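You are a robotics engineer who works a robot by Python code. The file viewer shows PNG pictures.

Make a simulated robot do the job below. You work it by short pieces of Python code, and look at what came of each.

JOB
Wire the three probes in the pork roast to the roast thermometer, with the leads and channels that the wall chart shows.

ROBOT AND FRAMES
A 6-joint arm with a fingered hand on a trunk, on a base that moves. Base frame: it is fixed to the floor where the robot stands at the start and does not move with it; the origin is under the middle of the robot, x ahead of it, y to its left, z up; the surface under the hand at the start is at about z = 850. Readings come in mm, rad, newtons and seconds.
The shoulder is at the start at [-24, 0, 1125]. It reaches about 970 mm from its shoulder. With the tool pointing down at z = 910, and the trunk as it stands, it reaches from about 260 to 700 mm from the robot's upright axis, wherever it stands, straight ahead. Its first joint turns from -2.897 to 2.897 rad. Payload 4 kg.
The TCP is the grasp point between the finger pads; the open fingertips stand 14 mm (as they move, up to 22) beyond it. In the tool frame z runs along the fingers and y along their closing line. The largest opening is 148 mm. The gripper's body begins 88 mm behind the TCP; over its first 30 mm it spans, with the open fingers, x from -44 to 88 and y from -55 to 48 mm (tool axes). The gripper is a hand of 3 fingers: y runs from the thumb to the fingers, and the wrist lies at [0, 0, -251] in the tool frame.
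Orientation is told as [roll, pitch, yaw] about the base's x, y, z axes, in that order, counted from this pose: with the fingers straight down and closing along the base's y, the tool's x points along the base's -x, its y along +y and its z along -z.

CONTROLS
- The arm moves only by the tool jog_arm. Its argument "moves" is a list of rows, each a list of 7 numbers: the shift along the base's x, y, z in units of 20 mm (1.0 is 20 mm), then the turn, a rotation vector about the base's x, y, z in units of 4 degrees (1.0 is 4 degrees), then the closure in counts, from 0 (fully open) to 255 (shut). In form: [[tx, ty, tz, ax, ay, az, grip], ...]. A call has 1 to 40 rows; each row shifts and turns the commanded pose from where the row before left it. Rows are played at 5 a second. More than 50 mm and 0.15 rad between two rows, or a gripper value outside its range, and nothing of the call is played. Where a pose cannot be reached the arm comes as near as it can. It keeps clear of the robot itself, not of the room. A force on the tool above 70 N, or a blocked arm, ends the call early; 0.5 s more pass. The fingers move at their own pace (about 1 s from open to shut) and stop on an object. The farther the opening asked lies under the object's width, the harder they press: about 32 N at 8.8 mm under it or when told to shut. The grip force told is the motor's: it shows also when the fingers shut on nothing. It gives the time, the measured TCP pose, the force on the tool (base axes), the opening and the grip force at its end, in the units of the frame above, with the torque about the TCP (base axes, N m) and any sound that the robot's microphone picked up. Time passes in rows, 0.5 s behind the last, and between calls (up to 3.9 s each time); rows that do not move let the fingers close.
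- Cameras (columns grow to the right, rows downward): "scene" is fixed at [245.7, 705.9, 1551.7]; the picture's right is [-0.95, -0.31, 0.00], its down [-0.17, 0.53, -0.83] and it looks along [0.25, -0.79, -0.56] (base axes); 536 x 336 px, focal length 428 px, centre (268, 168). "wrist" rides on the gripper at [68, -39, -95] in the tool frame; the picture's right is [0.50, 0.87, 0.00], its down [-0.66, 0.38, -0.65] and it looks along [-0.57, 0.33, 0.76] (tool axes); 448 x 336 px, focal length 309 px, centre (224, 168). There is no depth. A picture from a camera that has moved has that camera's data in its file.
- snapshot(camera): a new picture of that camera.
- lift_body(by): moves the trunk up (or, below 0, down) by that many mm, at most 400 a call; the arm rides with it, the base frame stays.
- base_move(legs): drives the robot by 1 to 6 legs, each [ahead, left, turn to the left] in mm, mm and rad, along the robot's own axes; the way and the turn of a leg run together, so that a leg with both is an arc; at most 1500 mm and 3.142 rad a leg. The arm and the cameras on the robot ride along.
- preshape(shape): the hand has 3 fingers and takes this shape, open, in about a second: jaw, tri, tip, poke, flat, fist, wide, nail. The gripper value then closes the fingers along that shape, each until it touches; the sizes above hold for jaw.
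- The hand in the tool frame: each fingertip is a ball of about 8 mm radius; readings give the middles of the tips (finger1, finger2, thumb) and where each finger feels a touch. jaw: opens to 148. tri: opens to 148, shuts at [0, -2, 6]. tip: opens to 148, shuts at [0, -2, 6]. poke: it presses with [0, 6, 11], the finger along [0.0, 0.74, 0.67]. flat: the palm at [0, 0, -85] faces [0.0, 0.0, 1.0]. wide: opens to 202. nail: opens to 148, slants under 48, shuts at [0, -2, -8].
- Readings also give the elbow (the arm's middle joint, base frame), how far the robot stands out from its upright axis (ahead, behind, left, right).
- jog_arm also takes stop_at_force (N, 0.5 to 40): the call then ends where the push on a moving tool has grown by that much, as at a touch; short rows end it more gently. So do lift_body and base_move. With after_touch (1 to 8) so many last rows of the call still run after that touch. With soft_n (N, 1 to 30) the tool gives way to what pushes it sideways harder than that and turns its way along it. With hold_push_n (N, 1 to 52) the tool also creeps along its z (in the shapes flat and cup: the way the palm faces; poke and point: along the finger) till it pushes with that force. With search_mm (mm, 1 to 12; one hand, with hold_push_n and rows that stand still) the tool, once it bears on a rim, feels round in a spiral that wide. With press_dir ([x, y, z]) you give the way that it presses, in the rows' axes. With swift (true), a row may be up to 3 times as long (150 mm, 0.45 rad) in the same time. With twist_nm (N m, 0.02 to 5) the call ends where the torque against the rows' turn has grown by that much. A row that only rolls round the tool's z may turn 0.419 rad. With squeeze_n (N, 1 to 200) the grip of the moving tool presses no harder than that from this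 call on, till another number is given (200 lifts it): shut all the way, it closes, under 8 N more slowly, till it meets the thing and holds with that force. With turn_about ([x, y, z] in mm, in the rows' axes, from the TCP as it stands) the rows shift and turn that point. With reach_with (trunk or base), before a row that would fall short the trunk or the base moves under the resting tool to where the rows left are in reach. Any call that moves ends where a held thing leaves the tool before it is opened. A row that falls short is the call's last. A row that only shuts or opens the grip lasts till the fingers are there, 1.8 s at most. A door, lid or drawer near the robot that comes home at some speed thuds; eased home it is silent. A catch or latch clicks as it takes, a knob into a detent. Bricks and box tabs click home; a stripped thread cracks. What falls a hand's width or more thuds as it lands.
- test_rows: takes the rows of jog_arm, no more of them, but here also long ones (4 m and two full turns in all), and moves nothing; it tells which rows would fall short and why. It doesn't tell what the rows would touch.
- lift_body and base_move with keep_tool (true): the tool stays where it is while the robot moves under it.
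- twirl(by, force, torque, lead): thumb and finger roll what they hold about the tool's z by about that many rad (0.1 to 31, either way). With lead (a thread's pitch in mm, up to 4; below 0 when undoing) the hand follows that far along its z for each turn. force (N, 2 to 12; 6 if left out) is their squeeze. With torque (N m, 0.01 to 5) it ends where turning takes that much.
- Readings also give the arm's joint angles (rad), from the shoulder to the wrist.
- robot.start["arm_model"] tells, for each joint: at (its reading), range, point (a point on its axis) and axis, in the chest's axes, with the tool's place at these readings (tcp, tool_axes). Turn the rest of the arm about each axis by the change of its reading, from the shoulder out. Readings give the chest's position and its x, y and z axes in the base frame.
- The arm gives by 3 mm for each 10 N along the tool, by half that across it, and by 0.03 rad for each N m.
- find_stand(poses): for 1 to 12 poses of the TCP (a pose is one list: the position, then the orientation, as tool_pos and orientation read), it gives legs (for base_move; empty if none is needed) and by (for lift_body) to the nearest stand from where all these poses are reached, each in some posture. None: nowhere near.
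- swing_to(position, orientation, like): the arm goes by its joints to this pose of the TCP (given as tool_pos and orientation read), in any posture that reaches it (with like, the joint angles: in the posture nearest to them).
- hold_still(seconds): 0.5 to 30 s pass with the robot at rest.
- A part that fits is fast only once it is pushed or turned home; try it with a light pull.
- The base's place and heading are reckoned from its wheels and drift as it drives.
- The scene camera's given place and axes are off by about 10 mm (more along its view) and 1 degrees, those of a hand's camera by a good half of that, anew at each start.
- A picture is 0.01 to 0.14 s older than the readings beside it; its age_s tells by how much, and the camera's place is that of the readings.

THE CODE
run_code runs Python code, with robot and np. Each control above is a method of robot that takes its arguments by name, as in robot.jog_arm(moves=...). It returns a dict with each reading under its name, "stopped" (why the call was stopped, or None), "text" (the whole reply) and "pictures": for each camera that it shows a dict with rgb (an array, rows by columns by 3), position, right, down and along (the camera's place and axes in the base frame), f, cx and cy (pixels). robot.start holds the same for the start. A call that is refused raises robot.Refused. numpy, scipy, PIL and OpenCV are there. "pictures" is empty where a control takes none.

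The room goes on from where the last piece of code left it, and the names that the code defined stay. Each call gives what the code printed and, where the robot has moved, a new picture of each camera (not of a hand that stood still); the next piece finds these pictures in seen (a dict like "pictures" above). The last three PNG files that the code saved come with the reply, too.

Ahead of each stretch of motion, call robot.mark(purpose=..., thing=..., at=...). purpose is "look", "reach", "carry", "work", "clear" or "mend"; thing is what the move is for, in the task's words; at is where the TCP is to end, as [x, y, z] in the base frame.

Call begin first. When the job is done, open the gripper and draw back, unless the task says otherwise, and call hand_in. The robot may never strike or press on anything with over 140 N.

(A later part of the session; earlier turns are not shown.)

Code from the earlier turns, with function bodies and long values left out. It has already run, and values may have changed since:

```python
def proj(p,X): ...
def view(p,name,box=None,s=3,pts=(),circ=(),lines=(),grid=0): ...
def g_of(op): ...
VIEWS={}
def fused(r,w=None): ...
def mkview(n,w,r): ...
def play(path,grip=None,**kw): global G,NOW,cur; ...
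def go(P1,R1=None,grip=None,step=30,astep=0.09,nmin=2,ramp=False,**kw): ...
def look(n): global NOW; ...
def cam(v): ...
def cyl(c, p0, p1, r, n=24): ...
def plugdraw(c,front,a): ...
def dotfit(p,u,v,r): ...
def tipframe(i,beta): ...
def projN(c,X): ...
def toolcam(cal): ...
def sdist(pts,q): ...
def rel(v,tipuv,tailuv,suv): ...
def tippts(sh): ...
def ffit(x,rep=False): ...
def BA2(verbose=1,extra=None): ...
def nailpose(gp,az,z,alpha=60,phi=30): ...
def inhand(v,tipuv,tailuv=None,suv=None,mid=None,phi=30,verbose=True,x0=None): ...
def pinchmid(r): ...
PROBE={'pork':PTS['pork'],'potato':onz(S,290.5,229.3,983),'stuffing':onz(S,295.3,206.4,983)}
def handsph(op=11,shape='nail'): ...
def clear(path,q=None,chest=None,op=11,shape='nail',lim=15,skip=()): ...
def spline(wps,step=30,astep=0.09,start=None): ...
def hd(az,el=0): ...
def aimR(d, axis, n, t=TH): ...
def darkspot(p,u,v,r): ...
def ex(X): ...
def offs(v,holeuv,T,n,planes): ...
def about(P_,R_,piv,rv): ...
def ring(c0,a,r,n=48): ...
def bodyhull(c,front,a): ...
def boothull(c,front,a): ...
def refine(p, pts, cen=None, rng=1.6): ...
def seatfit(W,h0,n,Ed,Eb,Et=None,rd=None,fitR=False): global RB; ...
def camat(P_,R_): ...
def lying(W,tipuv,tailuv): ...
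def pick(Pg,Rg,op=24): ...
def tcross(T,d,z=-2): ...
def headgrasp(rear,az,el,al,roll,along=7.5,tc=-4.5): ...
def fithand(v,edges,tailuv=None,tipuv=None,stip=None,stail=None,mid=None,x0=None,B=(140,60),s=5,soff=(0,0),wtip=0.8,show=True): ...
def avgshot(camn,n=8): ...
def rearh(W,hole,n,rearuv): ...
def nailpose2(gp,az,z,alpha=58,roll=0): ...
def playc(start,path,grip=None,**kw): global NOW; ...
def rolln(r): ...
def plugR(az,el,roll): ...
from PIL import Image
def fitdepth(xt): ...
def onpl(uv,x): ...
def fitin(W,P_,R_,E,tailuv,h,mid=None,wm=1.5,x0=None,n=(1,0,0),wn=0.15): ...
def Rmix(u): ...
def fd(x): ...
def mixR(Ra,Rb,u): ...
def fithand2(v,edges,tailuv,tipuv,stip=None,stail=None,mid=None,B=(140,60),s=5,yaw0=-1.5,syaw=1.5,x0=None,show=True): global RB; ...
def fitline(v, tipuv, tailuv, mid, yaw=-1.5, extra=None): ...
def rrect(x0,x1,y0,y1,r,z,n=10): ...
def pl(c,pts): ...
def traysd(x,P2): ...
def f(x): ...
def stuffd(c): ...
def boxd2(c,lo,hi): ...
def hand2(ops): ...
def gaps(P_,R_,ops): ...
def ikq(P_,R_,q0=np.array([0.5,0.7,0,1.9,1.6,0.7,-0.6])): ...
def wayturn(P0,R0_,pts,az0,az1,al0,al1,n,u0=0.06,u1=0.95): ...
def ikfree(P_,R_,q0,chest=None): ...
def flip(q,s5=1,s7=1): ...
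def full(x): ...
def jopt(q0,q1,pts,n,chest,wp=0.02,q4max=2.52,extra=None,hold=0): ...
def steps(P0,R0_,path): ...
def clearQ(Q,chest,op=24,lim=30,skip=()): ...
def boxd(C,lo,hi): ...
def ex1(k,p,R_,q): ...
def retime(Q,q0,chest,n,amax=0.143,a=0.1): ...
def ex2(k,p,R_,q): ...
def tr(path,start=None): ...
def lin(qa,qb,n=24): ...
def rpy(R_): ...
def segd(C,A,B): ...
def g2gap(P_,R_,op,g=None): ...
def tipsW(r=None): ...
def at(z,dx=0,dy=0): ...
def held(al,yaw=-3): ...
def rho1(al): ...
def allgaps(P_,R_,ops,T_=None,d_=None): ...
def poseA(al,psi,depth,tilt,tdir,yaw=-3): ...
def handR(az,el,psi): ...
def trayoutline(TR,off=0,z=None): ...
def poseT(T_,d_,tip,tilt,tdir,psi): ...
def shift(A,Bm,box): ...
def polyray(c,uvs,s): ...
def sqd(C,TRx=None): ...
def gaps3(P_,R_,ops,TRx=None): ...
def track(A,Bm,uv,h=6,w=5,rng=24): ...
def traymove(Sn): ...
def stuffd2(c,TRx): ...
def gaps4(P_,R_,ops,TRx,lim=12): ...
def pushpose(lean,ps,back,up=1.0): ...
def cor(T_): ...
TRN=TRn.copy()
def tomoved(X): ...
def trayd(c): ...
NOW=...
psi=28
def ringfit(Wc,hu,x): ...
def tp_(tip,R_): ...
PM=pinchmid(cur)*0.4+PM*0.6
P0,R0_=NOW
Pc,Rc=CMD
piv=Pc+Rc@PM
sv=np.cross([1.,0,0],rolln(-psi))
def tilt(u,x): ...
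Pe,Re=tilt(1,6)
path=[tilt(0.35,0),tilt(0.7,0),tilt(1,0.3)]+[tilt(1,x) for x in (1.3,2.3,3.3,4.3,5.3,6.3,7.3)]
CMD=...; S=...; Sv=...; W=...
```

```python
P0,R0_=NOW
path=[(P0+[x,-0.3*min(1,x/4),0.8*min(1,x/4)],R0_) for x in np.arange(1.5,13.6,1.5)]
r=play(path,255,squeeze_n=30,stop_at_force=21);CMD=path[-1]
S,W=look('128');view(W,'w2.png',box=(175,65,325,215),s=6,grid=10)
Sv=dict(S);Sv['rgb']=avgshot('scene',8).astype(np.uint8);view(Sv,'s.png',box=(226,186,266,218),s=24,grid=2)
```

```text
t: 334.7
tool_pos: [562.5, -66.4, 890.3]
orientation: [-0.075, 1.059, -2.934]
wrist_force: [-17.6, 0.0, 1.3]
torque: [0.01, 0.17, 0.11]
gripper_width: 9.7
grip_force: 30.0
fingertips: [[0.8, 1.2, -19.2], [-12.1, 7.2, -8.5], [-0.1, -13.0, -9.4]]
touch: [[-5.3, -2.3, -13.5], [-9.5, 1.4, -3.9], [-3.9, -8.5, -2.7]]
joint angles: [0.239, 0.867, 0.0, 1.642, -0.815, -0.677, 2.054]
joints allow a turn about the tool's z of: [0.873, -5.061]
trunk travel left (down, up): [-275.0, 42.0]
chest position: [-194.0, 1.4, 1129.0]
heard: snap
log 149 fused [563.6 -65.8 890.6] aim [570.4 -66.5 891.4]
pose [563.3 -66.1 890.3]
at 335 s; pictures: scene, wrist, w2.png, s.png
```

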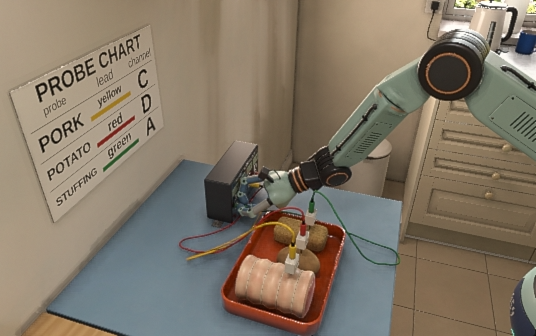

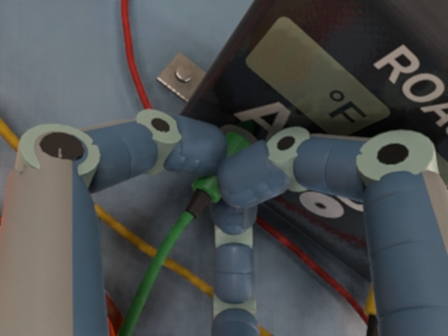

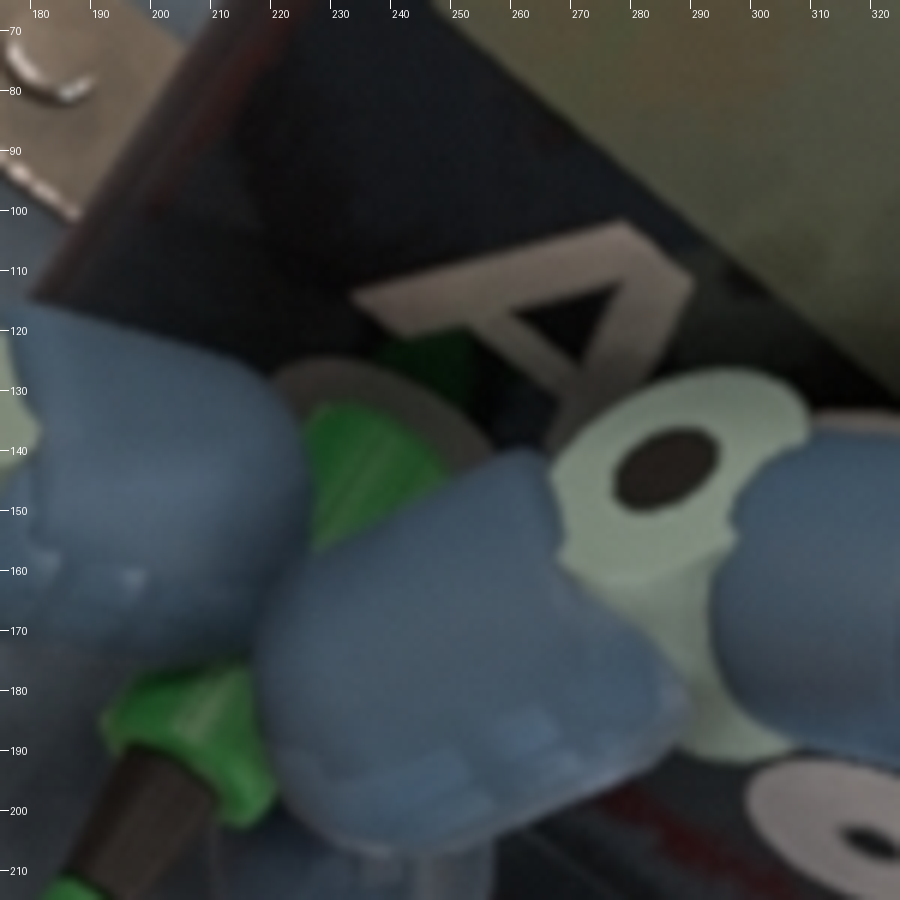

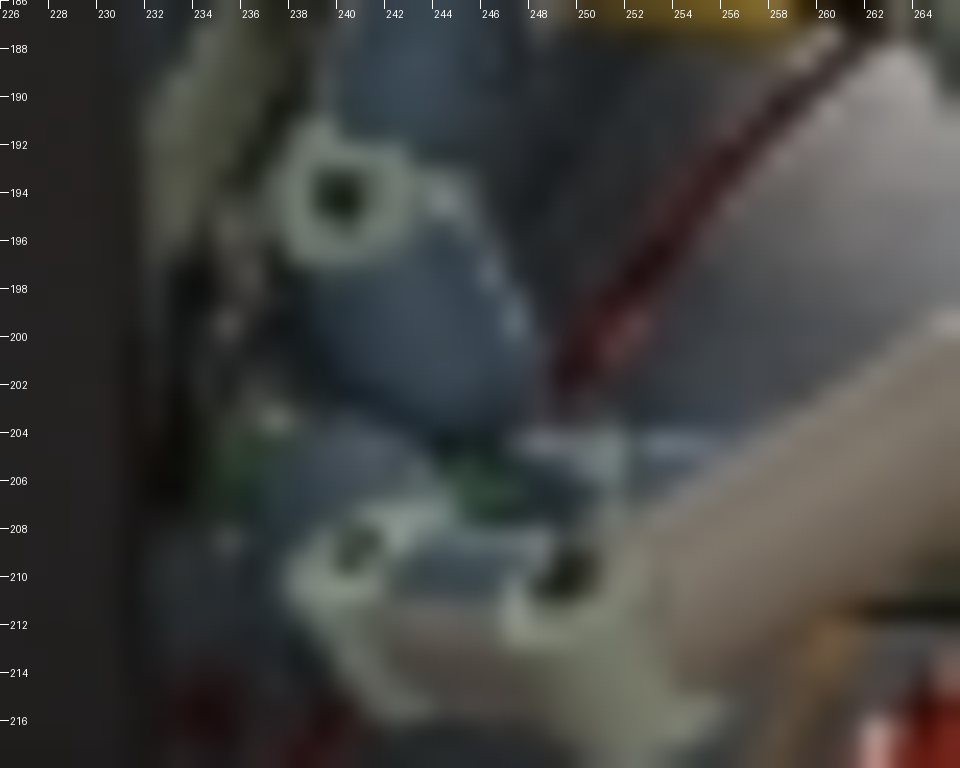

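```python
Pc,Rc=CMD
path=[(Pc+[-x,0,0],Rc) for x in (2,4,5.5,6.3,6.3,6.3)]
r=playc(CMD,path,255,squeeze_n=24);CMD=path[-1];f=r['mean force'][0]
if f<2.5:
    dx_=min(3.0,(4-f)*0.4);Pc,Rc=CMD
    path=[(Pc+[-dx_*u,0,0],Rc) for u in (0.5,1,1,1)]
    r=playc(CMD,path,255,squeeze_n=24);CMD=path[-1]
S,W=look('129');view(W,'w2.png',box=(175,65,325,215),s=6,grid=10)
```

```text
t: 336.0
tool_pos: [563.5, -66.5, 891.8]
orientation: [-0.076, 1.059, -2.938]
wrist_force: [-3.2, -1.0, 1.0]
mean force: [-2.26, -0.88, 1.44]
torque: [0.02, 0.16, 0.05]
gripper_width: 9.0
grip_force: 23.8
fingertips: [[0.8, 1.2, -19.2], [-12.7, 7.5, -8.5], [-0.3, -13.2, -7.9]]
touch: [[-4.9, -2.4, -13.4], [-9.5, 1.1, -3.4], [-3.6, -9.4, -2.7]]
joint angles: [0.239, 0.862, 0.0, 1.653, -0.808, -0.682, 2.047]
joints allow a turn about the tool's z of: [0.873, -5.061]
trunk travel left (down, up): [-275.0, 42.0]
chest position: [-193.9, 0.4, 1129.1]
log 150 fused [562.8 -66.1 891.3] aim [564.1 -66.5 891.4]
t: 336.9
tool_pos: [562.7, -66.0, 892.3]
orientation: [-0.075, 1.064, -2.937]
wrist_force: [0.7, 1.3, 0.8]
mean force: [0.97, 0.08, 0.46]
torque: [0.01, 0.07, 0.02]
gripper_width: 9.0
grip_force: 17.3
fingertips: [[1.5, 0.9, -17.2], [-12.7, 7.5, -8.5], [-0.3, -13.2, -7.9]]
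touch: [[-4.8, -1.2, -13.3], [-10.0, 1.2, -2.8], [-4.2, -9.2, -3.4]]
joint angles: [0.241, 0.86, 0.0, 1.66, -0.801, -0.689, 2.039]
joints allow a turn about the tool's z of: [0.873, -5.061]
trunk travel left (down, up): [-275.0, 42.0]
chest position: [-193.5, 0.6, 1129.1]
log 151 fused [561.9 -66.2 891.7] aim [561.6 -66.5 891.4]
pose [561.3 -66.2 891.4]
at 337 s; pictures: scene, wrist, w2.png
```

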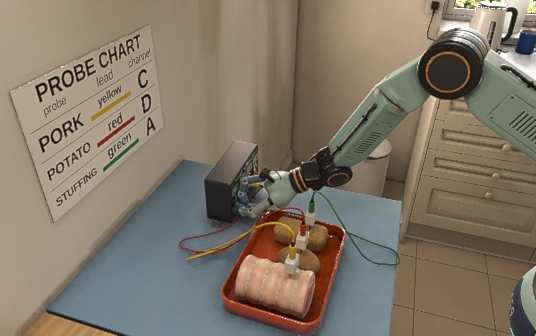

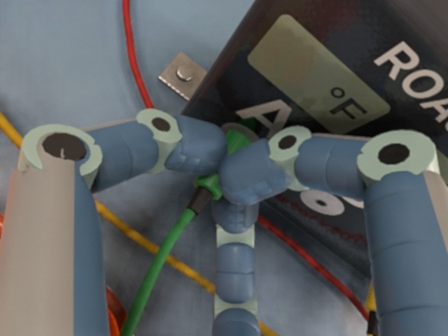

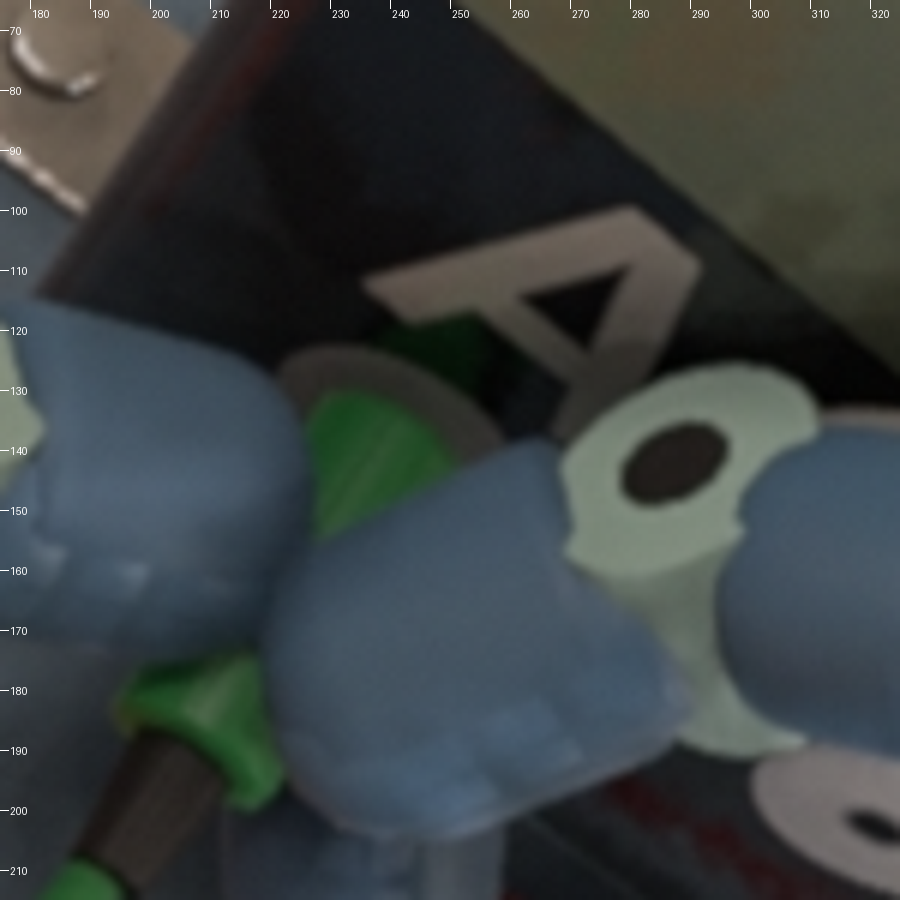

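```python
Pc,Rc=CMD
path=[(Pc+[-x,0,0],Rc) for x in (1.4,2.8,2.8,2.8)]
r=playc(CMD,path,255,squeeze_n=26);CMD=path[-1]
S,W=look('130');view(W,'w2.png',box=(175,65,325,215),s=6,grid=10)
P0,R0_=CMD;n_=rolln(-psi)
pre=[(P0+[-2,0,0],R0_),(P0+[-6,0,0]+n_*1.5,R0_),(P0+[-10,0,0]+n_*7,R0_),(P0+[-15,0,0]+n_*18,R0_)]
Pf=np.array([470,-160,1060.]);Rf=handR(358,42,15)
out=spline([(P0+[-35,0,0]+n_*55,R0_),(Pf,Rf)],step=22,astep=0.06,start=pre[-1])
ops=[17,21,22,22]+list(np.interp(np.arange(len(out)),[0,4,len(out)-1],[22,26,148]))
for (p,R_),o in zip(pre+out,ops): print(p.round(0),round(o),gaps4(p,R_,(o/2+8,)*3,TRN,lim=25))
Q=clear(pre+out,op=22,lim=-50);print(tr(pre+out,CMD))
```

```text
t: 337.8
tool_pos: [562.3, -66.1, 892.2]
orientation: [-0.076, 1.066, -2.936]
wrist_force: [6.9, 2.2, 0.4]
mean force: [6.08, 1.26, 0.82]
torque: [0.0, 0.11, 0.06]
gripper_width: 8.4
grip_force: 26.1
fingertips: [[1.8, 1.2, -18.0], [-12.7, 7.5, -8.5], [-0.3, -13.2, -7.9]]
touch: [[-5.4, -1.9, -12.1], [-10.3, 1.6, -1.9], [-3.5, -9.3, -1.4]]
joint angles: [0.241, 0.859, 0.0, 1.663, -0.799, -0.693, 2.035]
joints allow a turn about the tool's z of: [0.873, -5.061]
trunk travel left (down, up): [-275.0, 42.0]
chest position: [-193.5, 0.2, 1127.9]
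log 152 fused [561.3 -66.2 891.1] aim [558.8 -66.5 891.4]
pose [560.8 -66.2 891. ]
[557. -66. 891.] 17 {'tray': (14.8, 'f1k2.5'), 'stuff': (20.1, 'palm'), 'mat': (10.3, 'f1k2'), 'thermo': (-1.2, 'f0k1')}
[553. -67. 893.] 21 {'tray': (15.5, 'f2k2'), 'stuff': (20.7, 'palm'), 'mat': (10.3, 'f1k2'), 'thermo': (1.7, 'f0k1')}
[549. -70. 898.] 22 {'tray': (18.2, 'f2k1.75'), 'stuff': (23.4, 'f2k2.5'), 'mat': (14.9, 'f1k2'), 'thermo': (5.5, 'f0k1')}
[544. -75. 907.] 22 {'tray': (21.3, 'f1k1.5'), 'mat': (24.6, 'f1k2'), 'thermo': (10.5, 'f0k1')}
[538. -79. 916.] 22 {'tray': (23.0, 'f1k1.25'), 'thermo': (15.9, 'f0k1')}
[531. -85. 927.] 23 {'thermo': (22.8, 'f0k1')}
[523. -93. 941.] 24 {}
[ 515. -101.  957.] 25 {}
[ 506. -111.  973.] 26 {}
[ 498. -120.  991.] 46 {}
[ 490. -130. 1008.] 67 {}
[ 483. -139. 1024.] 87 {}
[ 478. -148. 1039.] 107 {}
[ 473. -155. 1051.] 128 {}
[ 470. -160. 1060.] 148 {}
clearance {}
ik err 0.0 max dq [0.02 0.05 0.   0.03 0.12 0.04 0.09] q end [ 0.43  0.38  0.    1.84 -1.61 -0.5   2.61] min|q6| 0.5 q5 -1.61 -0.79
every row is in reach
at 338 s; pictures: scene, wrist, w2.png
```

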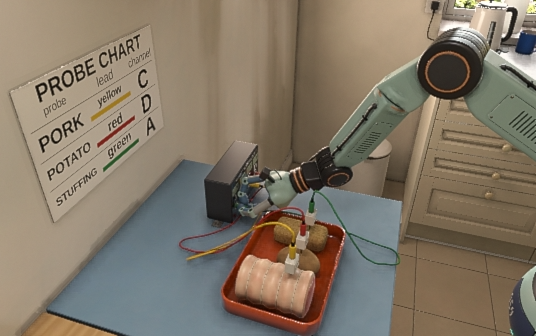

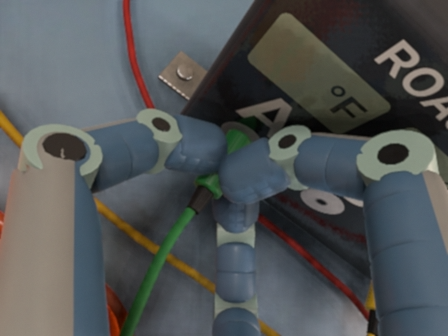

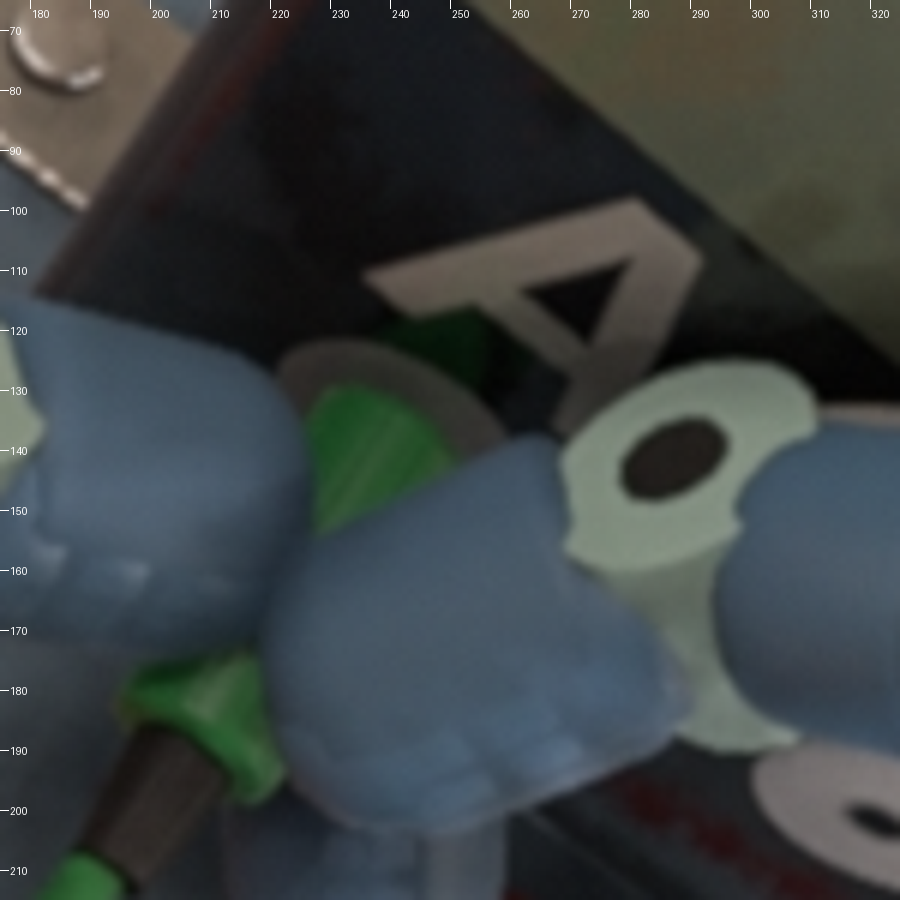

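```python
pre=[(P0,R0_),(P0+[-2.5,0,0],R0_),(P0+[-6,0,0]+n_*1.5,R0_),(P0+[-10,0,0]+n_*7,R0_),(P0+[-15,0,0]+n_*18,R0_)]
ops=[15,18,22,22,22]+list(np.interp(np.arange(len(out)),[0,4,len(out)-1],[22,26,148]))
robot.mark(purpose='clear',thing='green lead',at=[float(x) for x in Pf])
k=len(pre)+4
r=playc(CMD,(pre+out)[:k],[g_of(o) for o in ops[:k]]);CMD=(pre+out)[k-1]
S,W=look('131');view(W,'w.png',s=3)
```

```text
t: 341.4
tool_pos: [514.6, -101.2, 957.5]
orientation: [-0.052, 1.058, -2.921]
wrist_force: [-0.1, 0.3, -1.0]
torque: [-0.01, -0.03, -0.04]
gripper_width: 23.3
grip_force: 0.0
fingertips: [[17.6, 10.5, -7.7], [-16.7, 10.1, -7.6], [0.5, -20.3, -7.8]]
joint angles: [0.33, 0.665, 0.0, 1.838, -0.925, -0.709, 2.101]
joints allow a turn about the tool's z of: [0.873, -5.061]
trunk travel left (down, up): [-275.0, 42.0]
chest position: [-193.6, 0.6, 1129.7]
log 153 fused [ 514.5 -100.7  957. ] aim [ 515.  -101.4  956.6]
pose [ 514.6 -101.   956.7]
at 341 s; pictures: scene, wrist, w.png
```

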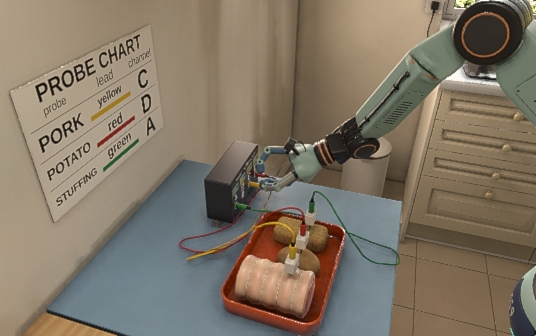

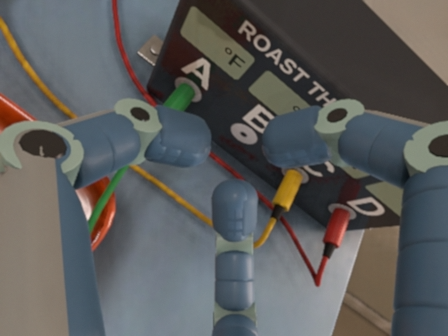

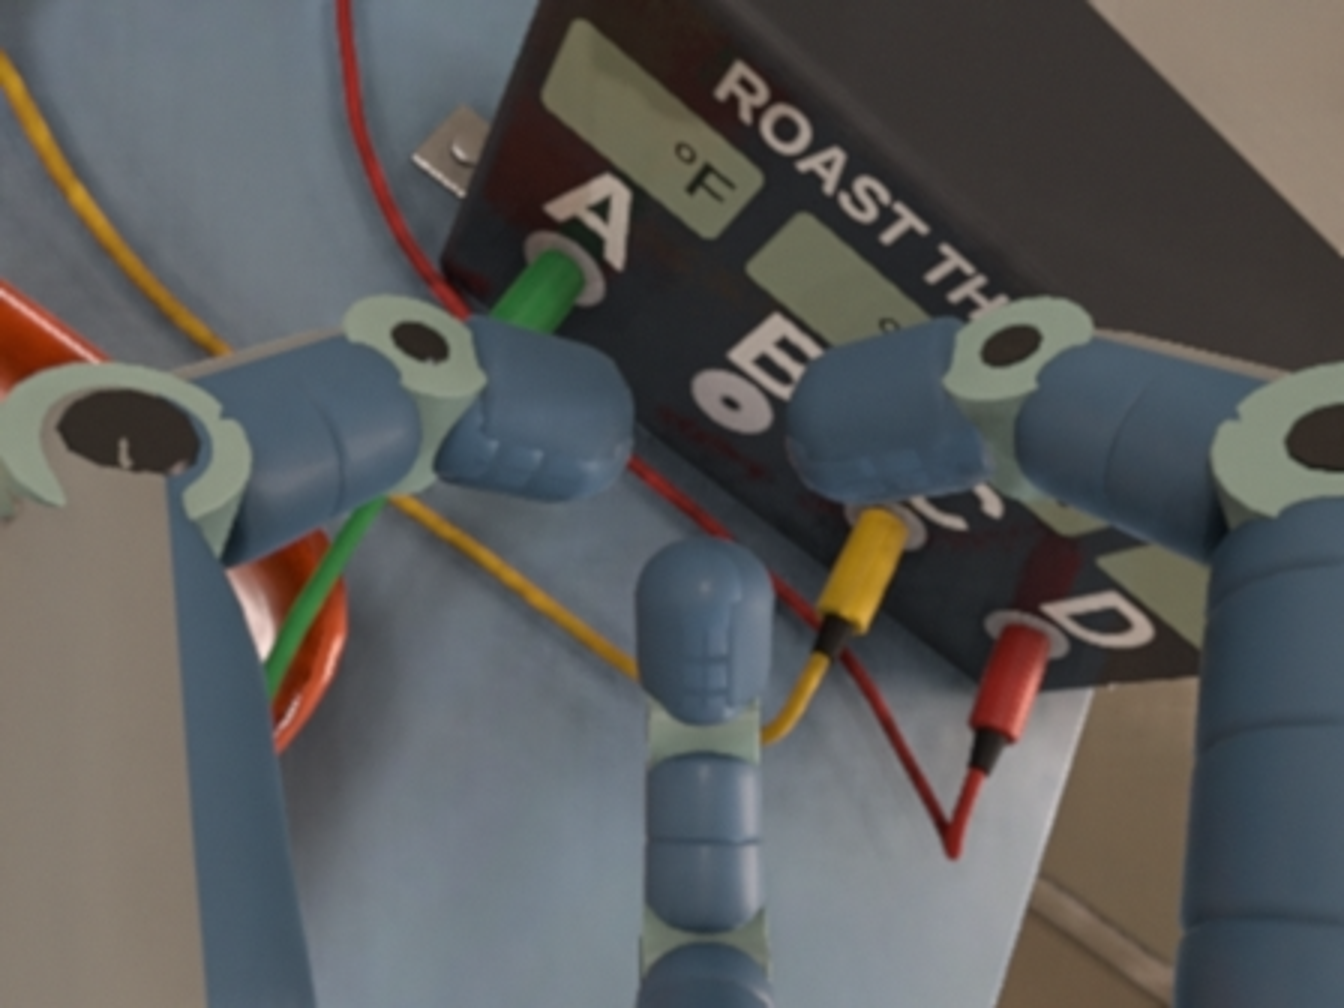

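```python
r=playc(CMD,(pre+out)[k:],[g_of(o) for o in ops[k:]])
S,W=look('132');Sn=avgshot('scene',10);TRf=traymove(Sn)
Sv=dict(S);Sv['rgb']=Sn.astype(np.uint8);view(Sv,'s.png',box=(170,130,420,336),s=6);view(W,'w.png',s=3)
view(Sv,'c.png',box=(20,15,170,230),s=4)
```

```text
t: 343.2
tool_pos: [470.5, -159.8, 1059.8]
orientation: [0.209, 0.852, -2.679]
wrist_force: [0.7, 1.1, -0.6]
torque: [0.02, -0.03, -0.02]
gripper_width: 138.5
grip_force: 0.0
fingertips: [[70.0, 40.4, 6.3], [-69.3, 40.5, 6.4], [0.4, -80.6, 6.7]]
joint angles: [0.428, 0.377, 0.0, 1.845, -1.588, -0.496, 2.599]
joints allow a turn about the tool's z of: [0.349, -5.585]
trunk travel left (down, up): [-275.0, 42.0]
chest position: [-193.6, 0.6, 1129.7]
log 154 fused [ 470.  -159.5 1060.3] aim [ 470. -160. 1060.]
pose [ 470.  -159.5 1060.4]
stuffing [16.33  5.17] 0.97 [-38.7   5.7   0. ]
potato [12.33  5.17] 0.96 [-27.8   6.9   0. ]
pork [7.67 5.  ] 0.97 [-16.7   7.6   0. ]
centre shift [-26.7   3.8] turn -6.9 res [ 0.1  0.1 -0.2 -0.2  0.1  0.1]
corners [[493.8, -79.6], [294.0, -74.1], [302.0, 217.3], [501.8, 211.8]] moved [44.7 47.2 19.  11.6]
at 343 s; pictures: scene, wrist, s.png, w.png, c.png
```

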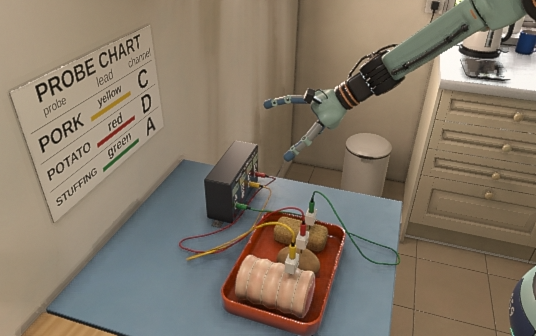

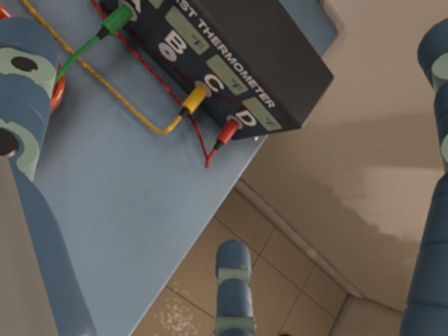

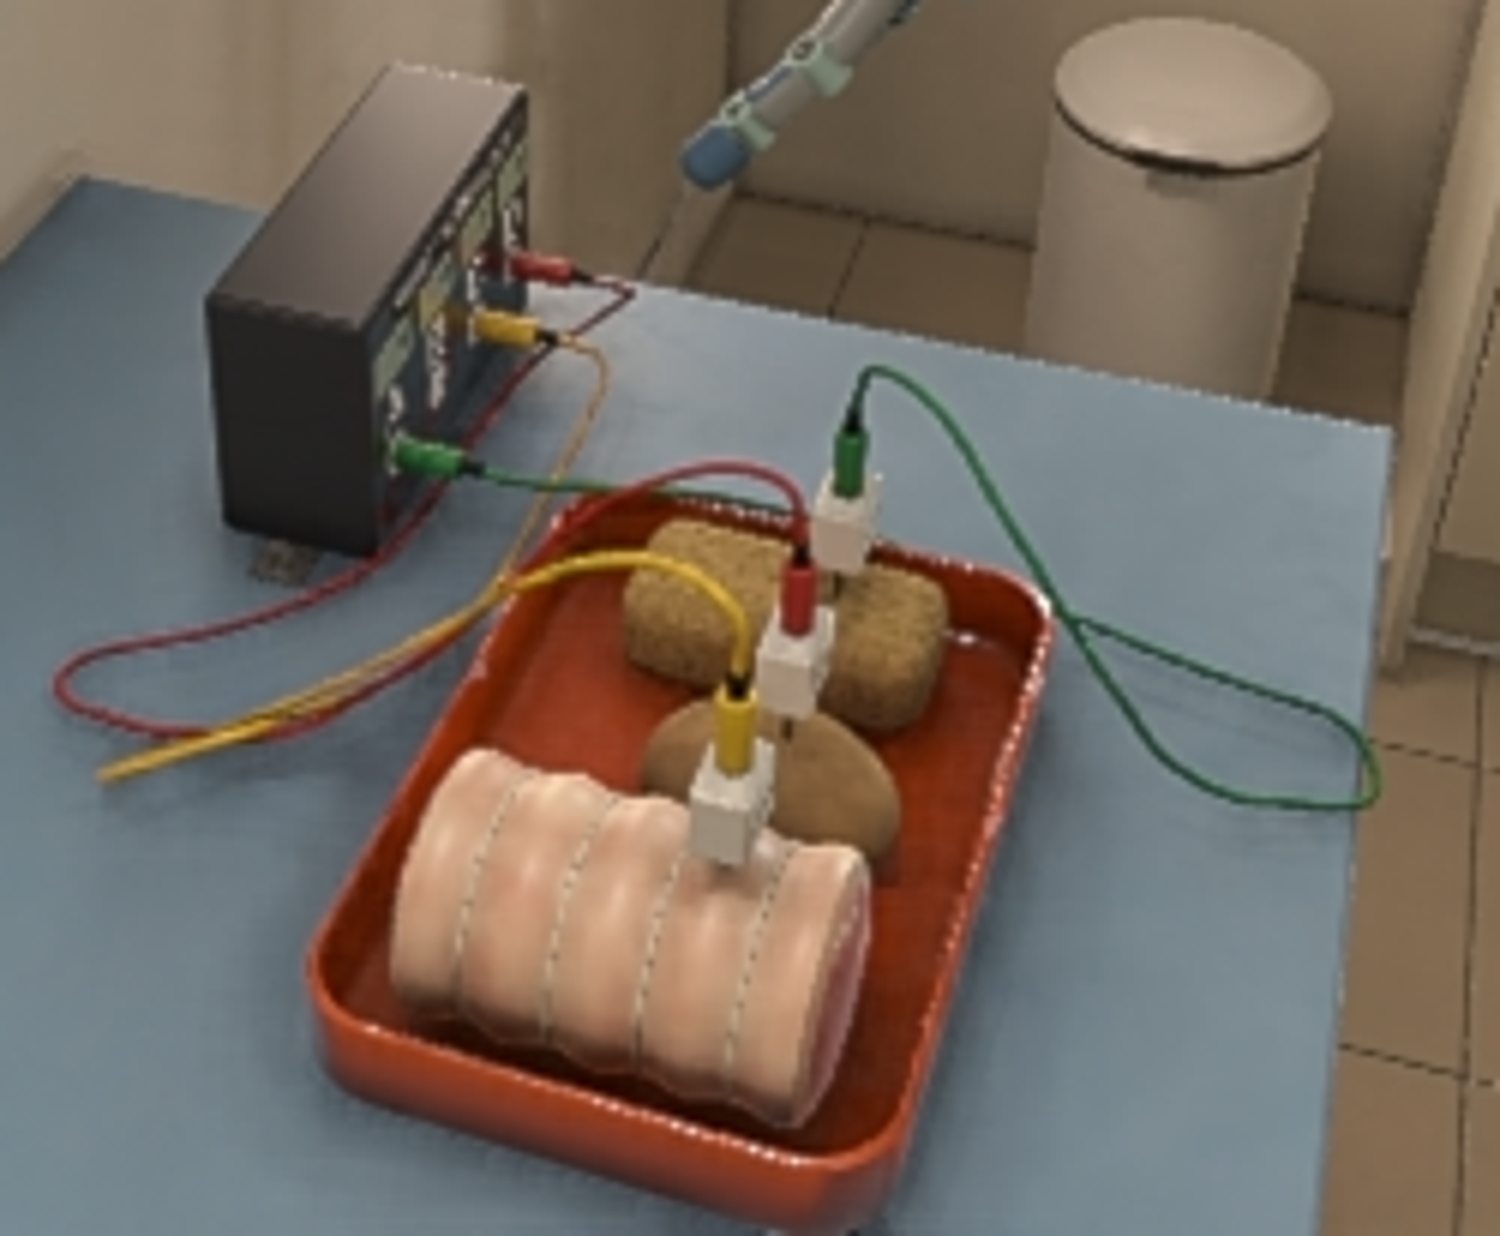

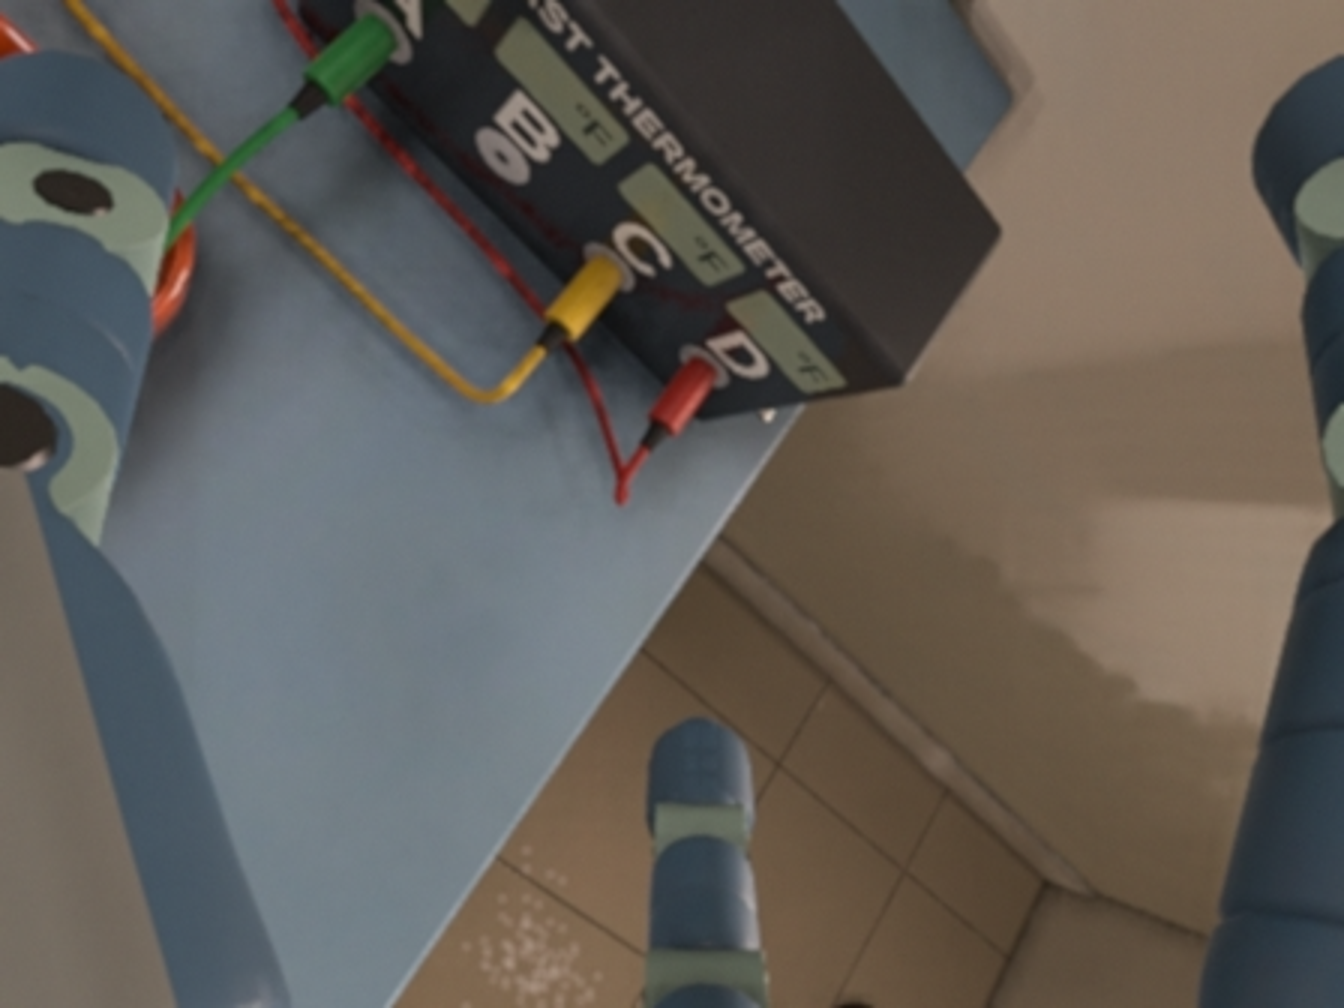

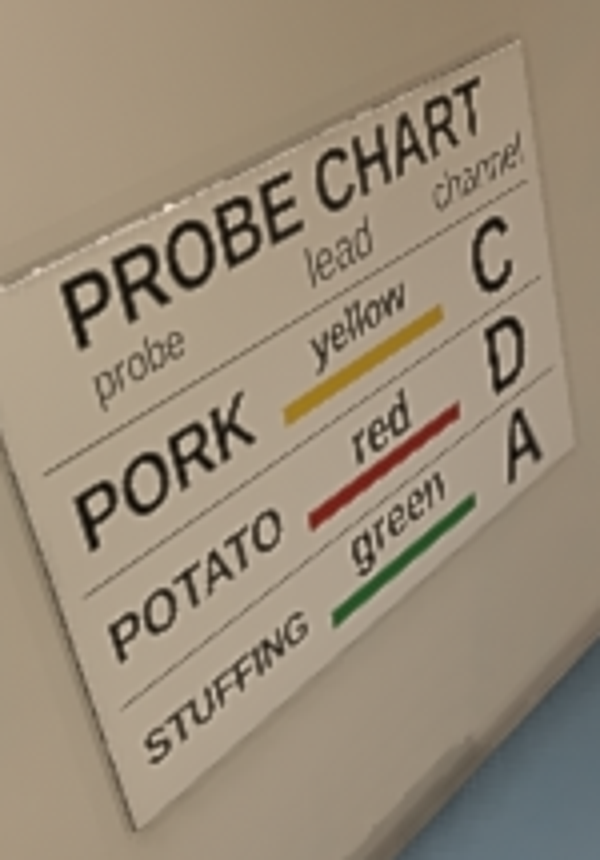

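```python
tiles=[]
for nm in ('potato','stuffing','pork'):
    X=PROBE[nm]+[-11,0,-14];c=[]
    for k_,v in VIEWS.items():
        if v[1]=='s' or not k_.startswith('W'): continue
        Wc=cam(k_);o=np.array(Wc['position']);dd=X-o
        if dd@np.array(Wc['along'])<=0: continue
        uv=proj(Wc,X)
        if 30<uv[0]<418 and 15<uv[1]<115 and dd[0]>15: c.append((np.linalg.norm(dd)/(dd[0]/np.linalg.norm(dd)),k_,uv))
    c.sort(key=lambda t:t[0]);print(nm,[(round(a),b) for a,b,_ in c[:4]])
    for a,b,uv in c[:2]:
        h=55 if a<400 else 30
        tiles.append(np.array(view(cam(b),None,box=(int(uv[0]-h),int(uv[1]-h),int(uv[0]+h),int(uv[1]+h)),s=4).resize((400,400))))
if tiles: Image.fromarray(np.hstack(tiles)).save('lab.png')
```

```text
potato [(146, 'W45'), (147, 'W44'), (175, 'W43'), (207, 'W46')]
stuffing []
pork [(153, 'W83'), (162, 'W82'), (220, 'W81'), (295, 'W86')]
at 343 s; pictures: lab.png
```

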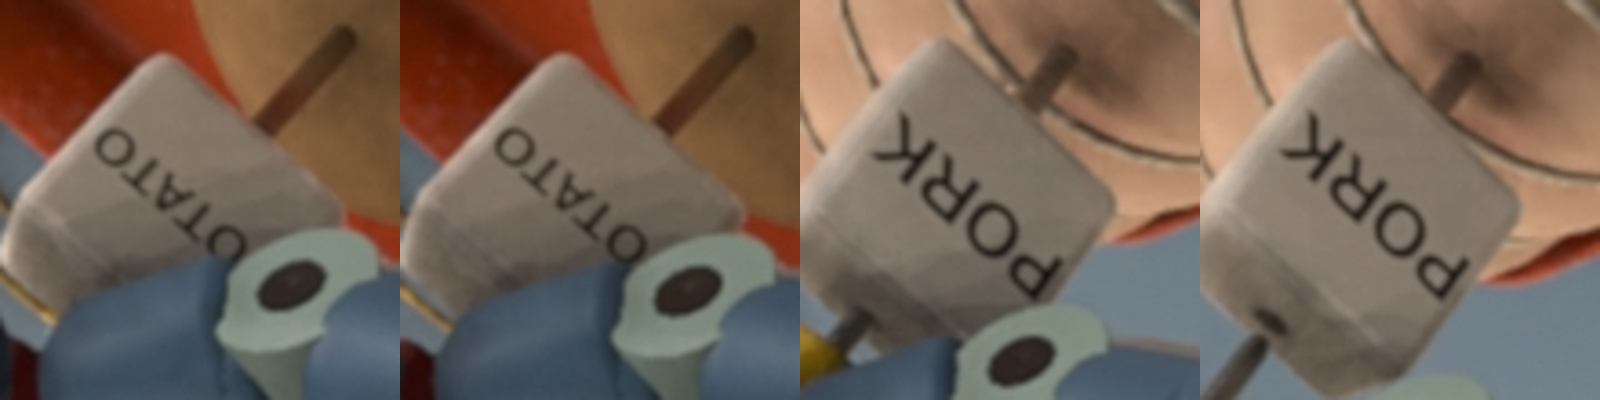

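Request:
hand_in()

```text
Handed in.
```

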